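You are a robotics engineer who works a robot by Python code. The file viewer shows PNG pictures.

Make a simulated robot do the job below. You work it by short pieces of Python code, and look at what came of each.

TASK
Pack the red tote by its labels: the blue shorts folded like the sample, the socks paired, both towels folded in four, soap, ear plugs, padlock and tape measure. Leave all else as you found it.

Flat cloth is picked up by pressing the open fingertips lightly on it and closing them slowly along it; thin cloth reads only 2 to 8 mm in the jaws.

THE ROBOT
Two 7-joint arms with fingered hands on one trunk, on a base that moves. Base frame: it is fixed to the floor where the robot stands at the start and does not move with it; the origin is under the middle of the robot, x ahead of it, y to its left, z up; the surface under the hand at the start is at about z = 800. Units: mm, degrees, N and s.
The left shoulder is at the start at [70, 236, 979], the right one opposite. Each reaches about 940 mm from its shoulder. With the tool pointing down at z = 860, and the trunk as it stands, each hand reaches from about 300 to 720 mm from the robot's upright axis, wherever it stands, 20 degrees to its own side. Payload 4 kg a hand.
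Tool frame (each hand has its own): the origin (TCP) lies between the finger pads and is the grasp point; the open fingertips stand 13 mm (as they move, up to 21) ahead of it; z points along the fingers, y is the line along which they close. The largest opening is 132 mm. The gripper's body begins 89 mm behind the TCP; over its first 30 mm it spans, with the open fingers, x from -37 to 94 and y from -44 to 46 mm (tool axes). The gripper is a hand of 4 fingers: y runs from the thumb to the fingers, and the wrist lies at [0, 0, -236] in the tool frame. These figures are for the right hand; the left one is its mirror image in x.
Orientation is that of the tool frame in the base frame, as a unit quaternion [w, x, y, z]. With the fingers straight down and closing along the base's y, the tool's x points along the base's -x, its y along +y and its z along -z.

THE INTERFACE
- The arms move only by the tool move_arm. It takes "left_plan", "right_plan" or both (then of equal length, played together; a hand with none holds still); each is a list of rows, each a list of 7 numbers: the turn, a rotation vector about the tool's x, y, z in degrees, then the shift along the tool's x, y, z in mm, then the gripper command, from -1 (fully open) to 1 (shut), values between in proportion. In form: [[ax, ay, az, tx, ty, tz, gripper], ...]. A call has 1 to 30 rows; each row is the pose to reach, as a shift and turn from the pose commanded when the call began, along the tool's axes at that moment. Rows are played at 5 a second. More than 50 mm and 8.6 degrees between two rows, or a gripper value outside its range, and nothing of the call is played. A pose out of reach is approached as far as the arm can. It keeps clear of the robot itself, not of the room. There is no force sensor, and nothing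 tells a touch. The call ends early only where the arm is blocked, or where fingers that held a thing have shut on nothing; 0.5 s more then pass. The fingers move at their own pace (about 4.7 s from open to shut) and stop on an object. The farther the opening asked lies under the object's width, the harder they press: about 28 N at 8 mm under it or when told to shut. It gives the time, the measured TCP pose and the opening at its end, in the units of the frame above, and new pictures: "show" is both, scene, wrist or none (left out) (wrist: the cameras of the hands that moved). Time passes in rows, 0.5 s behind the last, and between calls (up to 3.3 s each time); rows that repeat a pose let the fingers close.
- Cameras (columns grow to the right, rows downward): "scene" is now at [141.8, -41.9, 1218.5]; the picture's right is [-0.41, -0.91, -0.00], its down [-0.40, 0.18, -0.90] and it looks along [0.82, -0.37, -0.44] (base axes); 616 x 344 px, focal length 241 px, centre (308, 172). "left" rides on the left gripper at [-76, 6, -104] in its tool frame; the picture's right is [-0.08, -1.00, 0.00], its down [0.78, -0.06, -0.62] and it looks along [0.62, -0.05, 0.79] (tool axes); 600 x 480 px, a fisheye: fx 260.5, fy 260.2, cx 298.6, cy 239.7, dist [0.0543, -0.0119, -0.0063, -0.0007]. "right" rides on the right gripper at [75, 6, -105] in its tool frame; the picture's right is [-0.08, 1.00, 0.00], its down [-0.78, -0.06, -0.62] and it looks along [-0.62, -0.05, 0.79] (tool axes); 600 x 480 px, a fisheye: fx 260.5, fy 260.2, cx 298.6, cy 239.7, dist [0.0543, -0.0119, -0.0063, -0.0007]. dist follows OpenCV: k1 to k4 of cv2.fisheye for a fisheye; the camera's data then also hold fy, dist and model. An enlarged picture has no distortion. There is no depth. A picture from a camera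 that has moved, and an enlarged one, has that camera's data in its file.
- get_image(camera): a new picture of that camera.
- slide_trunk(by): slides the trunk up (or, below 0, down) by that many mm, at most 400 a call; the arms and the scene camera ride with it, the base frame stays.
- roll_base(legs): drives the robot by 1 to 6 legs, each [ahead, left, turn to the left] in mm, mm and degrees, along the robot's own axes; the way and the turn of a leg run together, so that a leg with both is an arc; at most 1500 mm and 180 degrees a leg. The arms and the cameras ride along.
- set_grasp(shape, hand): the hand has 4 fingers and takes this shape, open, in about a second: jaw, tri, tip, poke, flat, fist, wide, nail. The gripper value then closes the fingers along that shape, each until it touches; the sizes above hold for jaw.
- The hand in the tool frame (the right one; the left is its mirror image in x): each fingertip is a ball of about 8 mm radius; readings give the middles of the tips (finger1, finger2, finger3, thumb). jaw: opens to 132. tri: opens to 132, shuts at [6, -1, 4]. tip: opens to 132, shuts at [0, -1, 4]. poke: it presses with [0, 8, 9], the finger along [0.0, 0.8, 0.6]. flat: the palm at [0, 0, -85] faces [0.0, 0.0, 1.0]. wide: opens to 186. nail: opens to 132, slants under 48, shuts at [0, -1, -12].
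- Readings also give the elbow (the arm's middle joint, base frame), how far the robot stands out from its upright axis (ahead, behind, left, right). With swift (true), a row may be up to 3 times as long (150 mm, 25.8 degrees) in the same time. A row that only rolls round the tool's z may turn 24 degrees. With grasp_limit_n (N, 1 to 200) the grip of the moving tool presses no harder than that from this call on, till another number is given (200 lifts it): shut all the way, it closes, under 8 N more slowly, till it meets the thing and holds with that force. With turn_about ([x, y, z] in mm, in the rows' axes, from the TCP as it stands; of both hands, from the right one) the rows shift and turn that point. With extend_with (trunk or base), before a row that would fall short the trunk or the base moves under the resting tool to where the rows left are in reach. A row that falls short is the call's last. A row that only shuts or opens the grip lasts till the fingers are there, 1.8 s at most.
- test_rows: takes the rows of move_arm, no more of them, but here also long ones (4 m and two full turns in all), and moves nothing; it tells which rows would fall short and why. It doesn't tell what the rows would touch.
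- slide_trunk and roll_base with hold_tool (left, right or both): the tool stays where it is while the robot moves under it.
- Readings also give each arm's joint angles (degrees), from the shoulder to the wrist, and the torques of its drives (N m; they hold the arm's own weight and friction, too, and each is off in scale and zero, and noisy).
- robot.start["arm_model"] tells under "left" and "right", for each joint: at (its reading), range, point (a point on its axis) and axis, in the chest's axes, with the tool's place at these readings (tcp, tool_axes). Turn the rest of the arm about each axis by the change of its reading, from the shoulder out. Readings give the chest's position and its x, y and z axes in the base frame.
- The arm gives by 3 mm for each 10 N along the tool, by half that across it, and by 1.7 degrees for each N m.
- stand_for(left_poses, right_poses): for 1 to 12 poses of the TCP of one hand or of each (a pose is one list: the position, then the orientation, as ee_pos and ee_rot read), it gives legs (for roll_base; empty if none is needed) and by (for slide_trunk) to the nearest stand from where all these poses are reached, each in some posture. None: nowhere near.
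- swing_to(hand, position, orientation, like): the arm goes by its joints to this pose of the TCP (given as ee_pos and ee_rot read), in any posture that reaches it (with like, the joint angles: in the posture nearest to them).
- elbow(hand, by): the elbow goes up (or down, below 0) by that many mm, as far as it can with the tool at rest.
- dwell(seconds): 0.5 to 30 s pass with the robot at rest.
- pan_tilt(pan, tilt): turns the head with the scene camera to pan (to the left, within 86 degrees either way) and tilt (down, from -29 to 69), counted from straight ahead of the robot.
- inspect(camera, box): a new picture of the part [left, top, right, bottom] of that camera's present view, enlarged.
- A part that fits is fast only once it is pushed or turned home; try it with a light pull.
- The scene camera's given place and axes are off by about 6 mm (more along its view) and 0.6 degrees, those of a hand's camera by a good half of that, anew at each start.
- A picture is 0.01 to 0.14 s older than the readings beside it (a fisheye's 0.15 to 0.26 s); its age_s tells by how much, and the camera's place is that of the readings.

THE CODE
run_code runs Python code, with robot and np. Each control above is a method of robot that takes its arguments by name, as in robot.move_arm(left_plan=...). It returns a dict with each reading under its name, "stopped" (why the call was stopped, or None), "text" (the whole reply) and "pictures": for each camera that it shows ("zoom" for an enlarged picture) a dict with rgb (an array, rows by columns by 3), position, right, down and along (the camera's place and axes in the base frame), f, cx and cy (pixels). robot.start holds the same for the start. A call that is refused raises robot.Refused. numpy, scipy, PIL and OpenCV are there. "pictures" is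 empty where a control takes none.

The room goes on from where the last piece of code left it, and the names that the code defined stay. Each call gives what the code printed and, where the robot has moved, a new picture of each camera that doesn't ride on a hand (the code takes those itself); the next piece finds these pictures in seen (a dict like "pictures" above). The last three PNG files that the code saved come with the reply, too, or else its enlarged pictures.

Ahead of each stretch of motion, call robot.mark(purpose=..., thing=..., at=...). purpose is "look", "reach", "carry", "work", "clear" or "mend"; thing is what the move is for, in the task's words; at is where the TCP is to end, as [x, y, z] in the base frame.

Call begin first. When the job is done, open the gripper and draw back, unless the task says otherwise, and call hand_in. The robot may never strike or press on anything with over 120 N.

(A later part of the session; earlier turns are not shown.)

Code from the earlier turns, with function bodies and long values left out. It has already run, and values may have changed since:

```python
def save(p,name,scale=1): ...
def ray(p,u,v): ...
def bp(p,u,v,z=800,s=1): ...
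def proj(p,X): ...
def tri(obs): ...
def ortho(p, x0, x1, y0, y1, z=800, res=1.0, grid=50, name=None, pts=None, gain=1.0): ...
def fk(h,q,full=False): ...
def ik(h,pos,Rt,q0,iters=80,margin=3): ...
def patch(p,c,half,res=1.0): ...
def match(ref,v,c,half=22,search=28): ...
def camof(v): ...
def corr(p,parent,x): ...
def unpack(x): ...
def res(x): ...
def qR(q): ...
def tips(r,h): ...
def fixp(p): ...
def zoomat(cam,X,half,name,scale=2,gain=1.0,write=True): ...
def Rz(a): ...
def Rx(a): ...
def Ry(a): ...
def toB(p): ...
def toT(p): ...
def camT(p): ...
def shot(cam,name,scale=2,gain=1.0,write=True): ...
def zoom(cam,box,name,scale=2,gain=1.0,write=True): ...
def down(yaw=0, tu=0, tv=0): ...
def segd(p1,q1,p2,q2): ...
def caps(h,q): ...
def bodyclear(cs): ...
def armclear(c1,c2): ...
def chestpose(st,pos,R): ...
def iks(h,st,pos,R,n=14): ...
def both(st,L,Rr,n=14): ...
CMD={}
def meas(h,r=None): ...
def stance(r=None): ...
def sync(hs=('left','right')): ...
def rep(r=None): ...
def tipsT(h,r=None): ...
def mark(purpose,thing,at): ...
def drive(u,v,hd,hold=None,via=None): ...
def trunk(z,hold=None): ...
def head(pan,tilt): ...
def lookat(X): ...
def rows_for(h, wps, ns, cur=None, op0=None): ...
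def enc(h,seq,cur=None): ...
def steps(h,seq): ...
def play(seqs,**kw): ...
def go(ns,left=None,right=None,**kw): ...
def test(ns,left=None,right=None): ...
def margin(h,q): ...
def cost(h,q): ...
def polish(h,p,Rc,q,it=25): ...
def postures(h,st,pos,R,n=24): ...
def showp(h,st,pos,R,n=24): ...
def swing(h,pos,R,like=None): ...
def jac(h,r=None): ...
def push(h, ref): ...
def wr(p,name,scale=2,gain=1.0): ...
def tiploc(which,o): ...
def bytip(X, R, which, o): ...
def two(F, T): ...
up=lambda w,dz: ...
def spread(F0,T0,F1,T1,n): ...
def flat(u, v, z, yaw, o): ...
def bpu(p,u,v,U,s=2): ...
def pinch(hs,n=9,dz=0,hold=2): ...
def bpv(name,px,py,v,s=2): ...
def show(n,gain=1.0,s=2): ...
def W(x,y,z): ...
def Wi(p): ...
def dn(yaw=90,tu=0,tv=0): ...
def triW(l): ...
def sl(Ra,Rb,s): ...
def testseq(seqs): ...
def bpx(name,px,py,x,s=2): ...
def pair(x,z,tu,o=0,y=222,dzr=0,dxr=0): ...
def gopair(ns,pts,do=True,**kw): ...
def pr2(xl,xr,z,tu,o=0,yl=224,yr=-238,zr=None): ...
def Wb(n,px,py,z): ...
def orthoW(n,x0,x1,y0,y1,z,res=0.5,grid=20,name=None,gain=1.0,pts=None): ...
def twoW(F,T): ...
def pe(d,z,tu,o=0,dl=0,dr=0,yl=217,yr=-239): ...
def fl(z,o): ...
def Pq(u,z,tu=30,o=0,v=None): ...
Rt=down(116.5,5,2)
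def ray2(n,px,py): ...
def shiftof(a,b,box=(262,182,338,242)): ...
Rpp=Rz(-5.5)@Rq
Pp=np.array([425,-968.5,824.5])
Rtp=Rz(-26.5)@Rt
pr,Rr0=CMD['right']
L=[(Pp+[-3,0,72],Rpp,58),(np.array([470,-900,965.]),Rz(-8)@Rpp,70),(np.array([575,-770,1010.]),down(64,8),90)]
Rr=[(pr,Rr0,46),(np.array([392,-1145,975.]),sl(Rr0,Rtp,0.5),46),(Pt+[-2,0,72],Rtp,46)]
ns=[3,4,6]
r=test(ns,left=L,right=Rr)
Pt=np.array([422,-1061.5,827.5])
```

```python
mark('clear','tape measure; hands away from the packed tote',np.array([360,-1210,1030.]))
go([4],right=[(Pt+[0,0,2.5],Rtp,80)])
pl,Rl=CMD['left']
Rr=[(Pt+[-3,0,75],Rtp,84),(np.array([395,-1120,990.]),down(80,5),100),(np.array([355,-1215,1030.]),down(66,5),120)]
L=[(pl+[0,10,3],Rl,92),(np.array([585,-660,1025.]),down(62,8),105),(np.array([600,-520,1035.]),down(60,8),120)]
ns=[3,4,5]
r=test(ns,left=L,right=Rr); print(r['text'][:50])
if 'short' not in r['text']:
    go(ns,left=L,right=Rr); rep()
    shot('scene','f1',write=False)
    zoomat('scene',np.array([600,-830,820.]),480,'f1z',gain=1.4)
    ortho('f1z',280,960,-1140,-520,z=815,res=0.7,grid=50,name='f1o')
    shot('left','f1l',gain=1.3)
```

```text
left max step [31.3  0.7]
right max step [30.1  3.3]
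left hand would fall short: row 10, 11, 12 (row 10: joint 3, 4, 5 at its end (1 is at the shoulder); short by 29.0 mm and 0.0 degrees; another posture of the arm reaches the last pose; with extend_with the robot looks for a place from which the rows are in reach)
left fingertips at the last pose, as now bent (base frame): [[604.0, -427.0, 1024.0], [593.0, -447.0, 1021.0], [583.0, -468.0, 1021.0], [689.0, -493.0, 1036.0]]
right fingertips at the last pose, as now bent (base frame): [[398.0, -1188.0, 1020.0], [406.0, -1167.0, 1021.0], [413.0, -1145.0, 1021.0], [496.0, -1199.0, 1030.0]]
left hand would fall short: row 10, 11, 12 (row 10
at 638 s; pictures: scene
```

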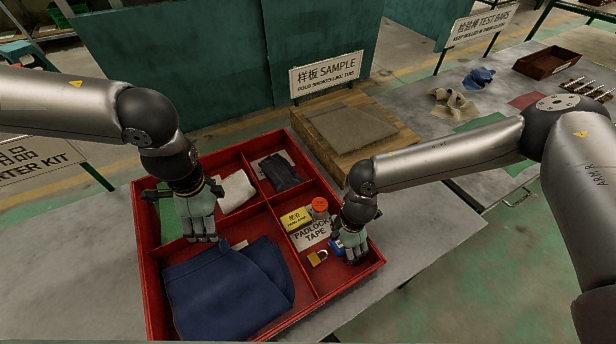

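```python
L=[(pl+[5,10,3],Rl,92),(np.array([635,-670,1025.]),down(62,6),105),(np.array([700,-540,1035.]),down(60,5),120)]
r=test(ns,left=L,right=Rr); print(r['text'][:50])
if 'short' not in r['text']:
    go(ns,left=L,right=Rr); rep()
    shot('scene','f1',write=False)
    zoomat('scene',np.array([600,-830,820.]),480,'f1z',gain=1.4)
    ortho('f1z',280,960,-1140,-520,z=815,res=0.7,grid=50,name='f1o')
    shot('left','f1l',gain=1.3)
```

```text
left max step [32.8  0.9]
right max step [30.1  3.3]
left hand would fall short: row 12 (row 12: joint 3, 5 at its end (1 is at the shoulder); short by 21.0 mm and 0.0 degrees; another posture of the arm reaches the last pose; with extend_with the robot looks for a place from which the rows are in reach)
left fingertips at the last pose, as now bent (base frame): [[704.0, -439.0, 1026.0], [694.0, -459.0, 1024.0], [684.0, -480.0, 1024.0], [791.0, -506.0, 1034.0]]
right fingertips at the last pose, as now bent (base frame): [[398.0, -1188.0, 1020.0], [406.0, -1167.0, 1021.0], [413.0, -1145.0, 1021.0], [496.0, -1199.0, 1030.0]]
left hand would fall short: row 12 (row 12: joint
at 638 s; pictures: scene
```

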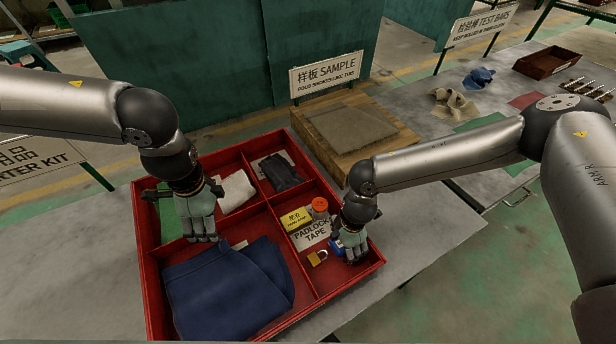

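```python
L=[(pl+[5,10,3],Rl,92),(np.array([620,-700,1020.]),down(62,8,2),105),(np.array([670,-610,1030.]),down(60,10,6),120)]
r=test(ns,left=L,right=Rr); print(r['text'][:50])
if 'short' not in r['text']:
    go(ns,left=L,right=Rr); rep()
    shot('scene','f1',write=False)
    zoomat('scene',np.array([600,-830,820.]),480,'f1z',gain=1.4)
    ortho('f1z',280,960,-1140,-520,z=815,res=0.7,grid=50,name='f1o')
    shot('left','f1l',gain=1.3)
```

```text
left max step [21.9  1.2]
right max step [30.1  3.3]
every row is in reach
left fingertips at the last pose, as now bent (base frame): [[681.0, -510.0, 1023.0], [670.0, -530.0, 1018.0], [660.0, -550.0, 1015.0], [766.0, -578.0, 1030.0]]
right fingertips at the last pose, as now bent (base frame): [[398.0, -1188.0, 1020.0], [406.0, -1167.0, 1021.0], [413.0, -1145.0, 1021.0], [496.0, -1199.0, 1030.0]]
every row is in reach
left fingertips at the last 
t 641.0 stopped None stance [ 102.1 -760.2  -29.7 1317.8]
 left [ 670.6 -608.4 1029. ] open 121.2 d=[ 0.6  1.6 -1. ] dR=[-0.2  0.  -0. ] q [129, 71, -132, 127, -84, -4, -39] tq [10.6, -8.1, 7.6, -0.7]
 right [  356.  -1214.   1030.2] open 119.6 d=[1.  1.  0.2] dR=[-0.1  0.   0. ] q [117, 57, -119, 127, -73, 5, -29] tq [17.9, -2.8, 10.6, -2.0]
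at 641 s; pictures: scene, f1z.png, f1o.png, f1l.png
```

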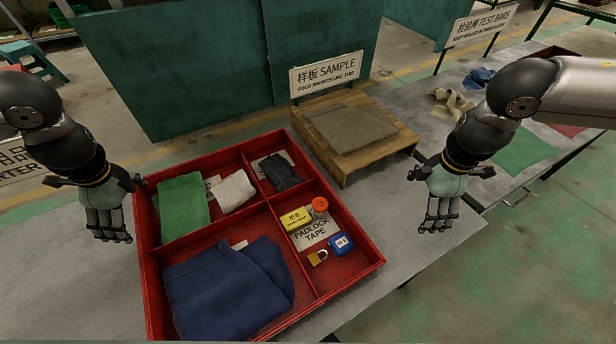

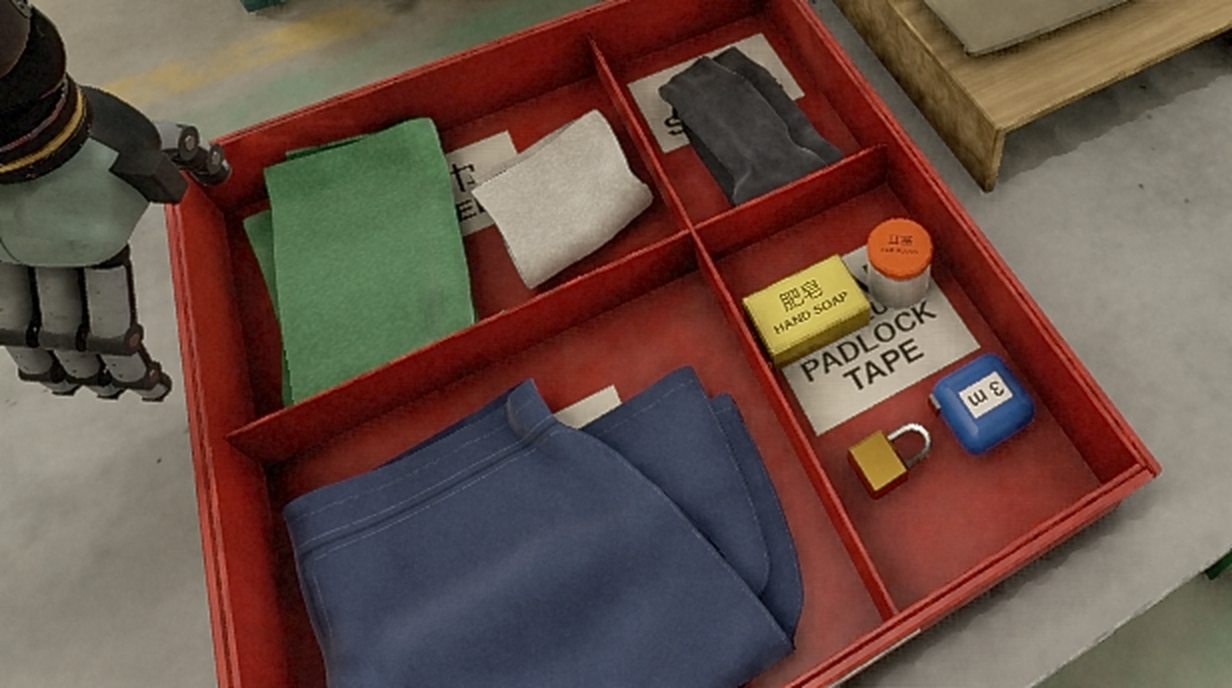

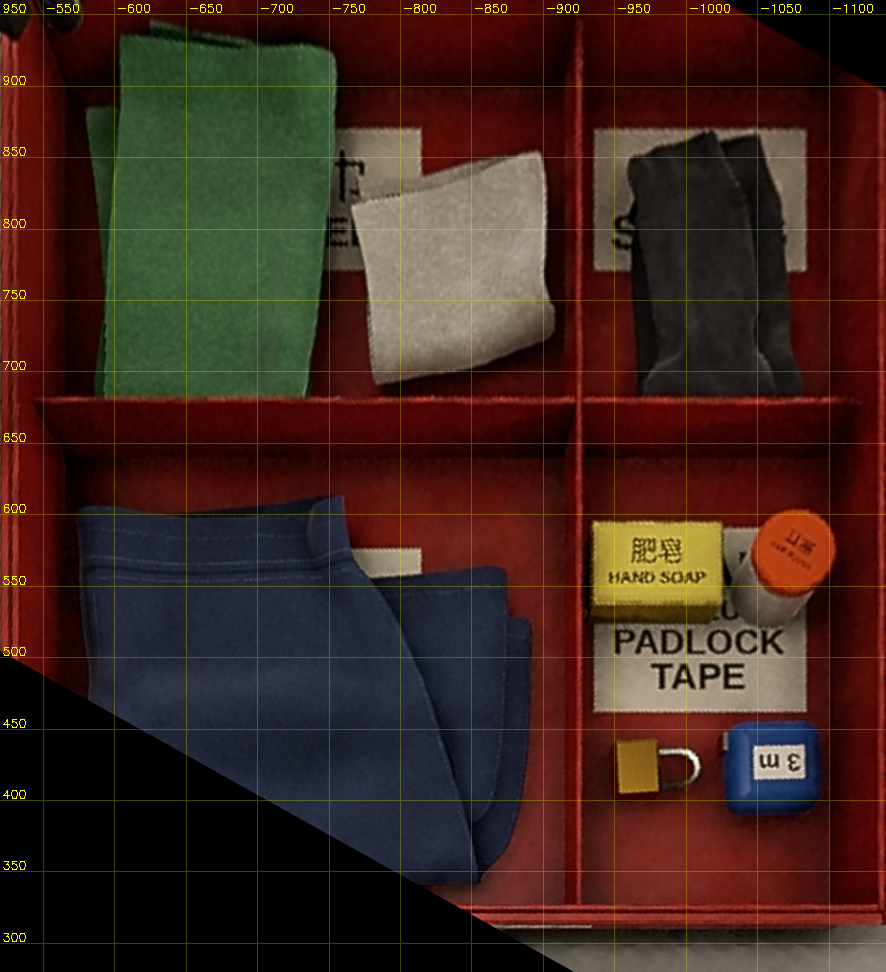

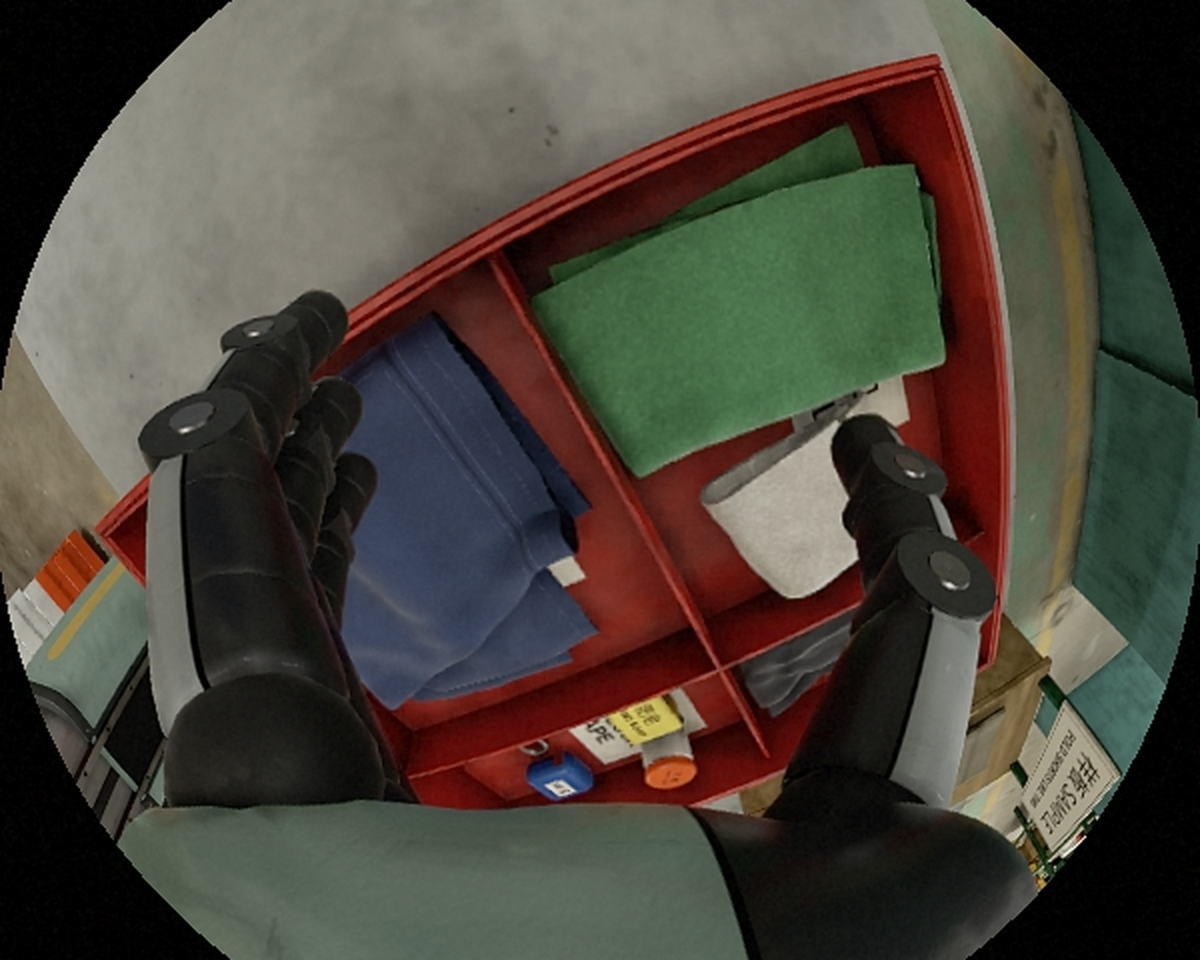

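```python
zoomat('scene',np.array([790,-1340,900.]),260,'f2s',gain=1.4)
zoomat('right',np.array([770,-1010,815.]),190,'f2k',gain=1.6)
shot('scene','f2',gain=1.2)
```

```text
at 641 s; pictures: f2s.png, f2k.png, f2.png
```

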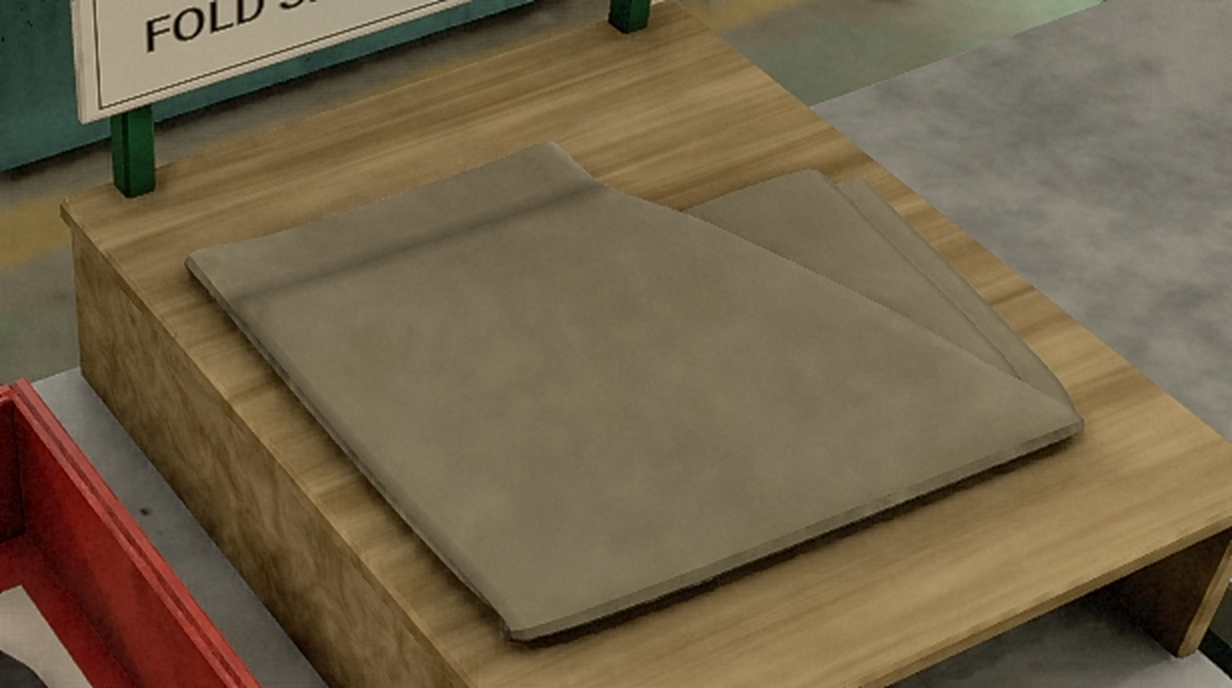

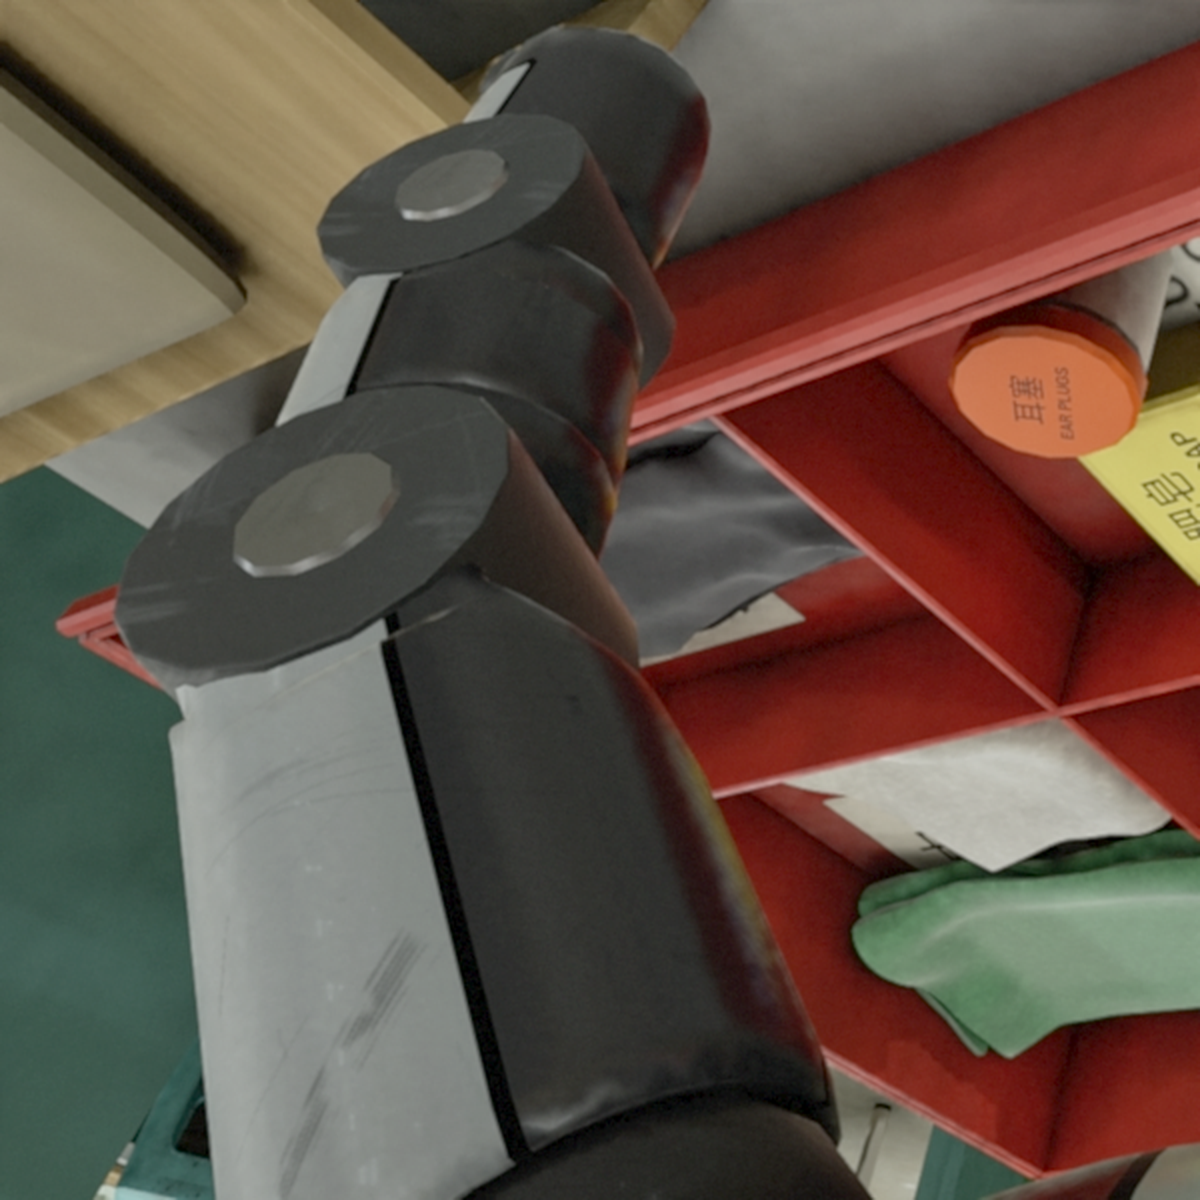

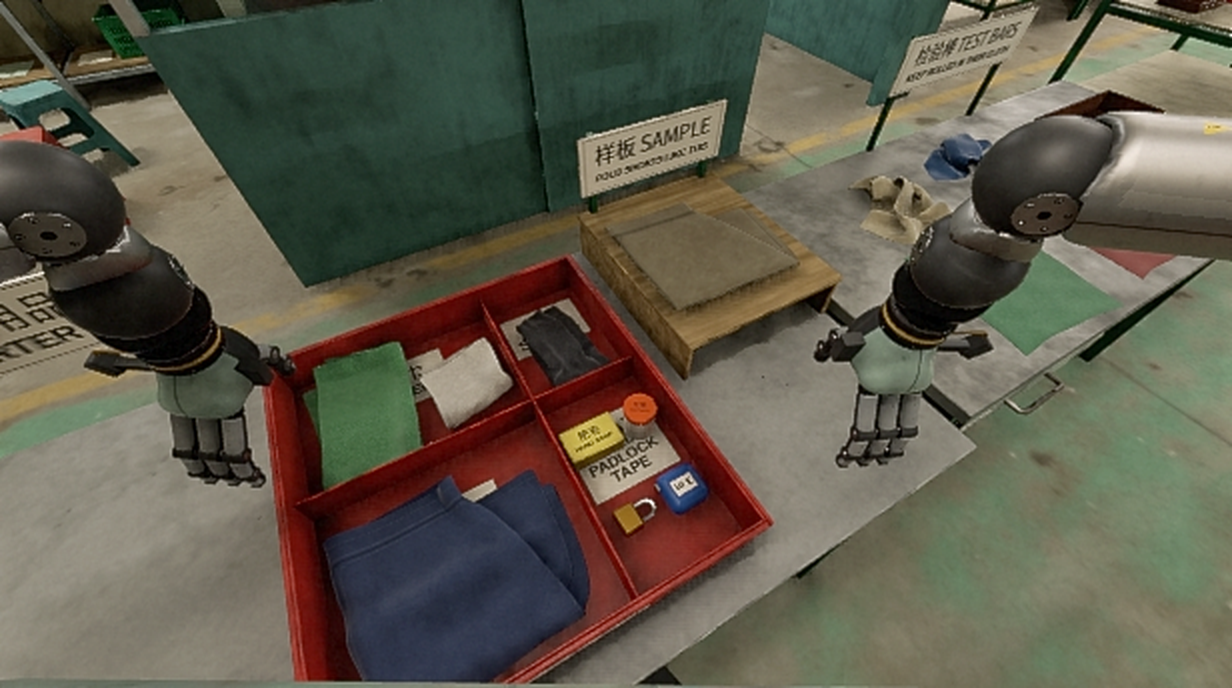

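Request:
hand_in()

```text
Handed in.
```

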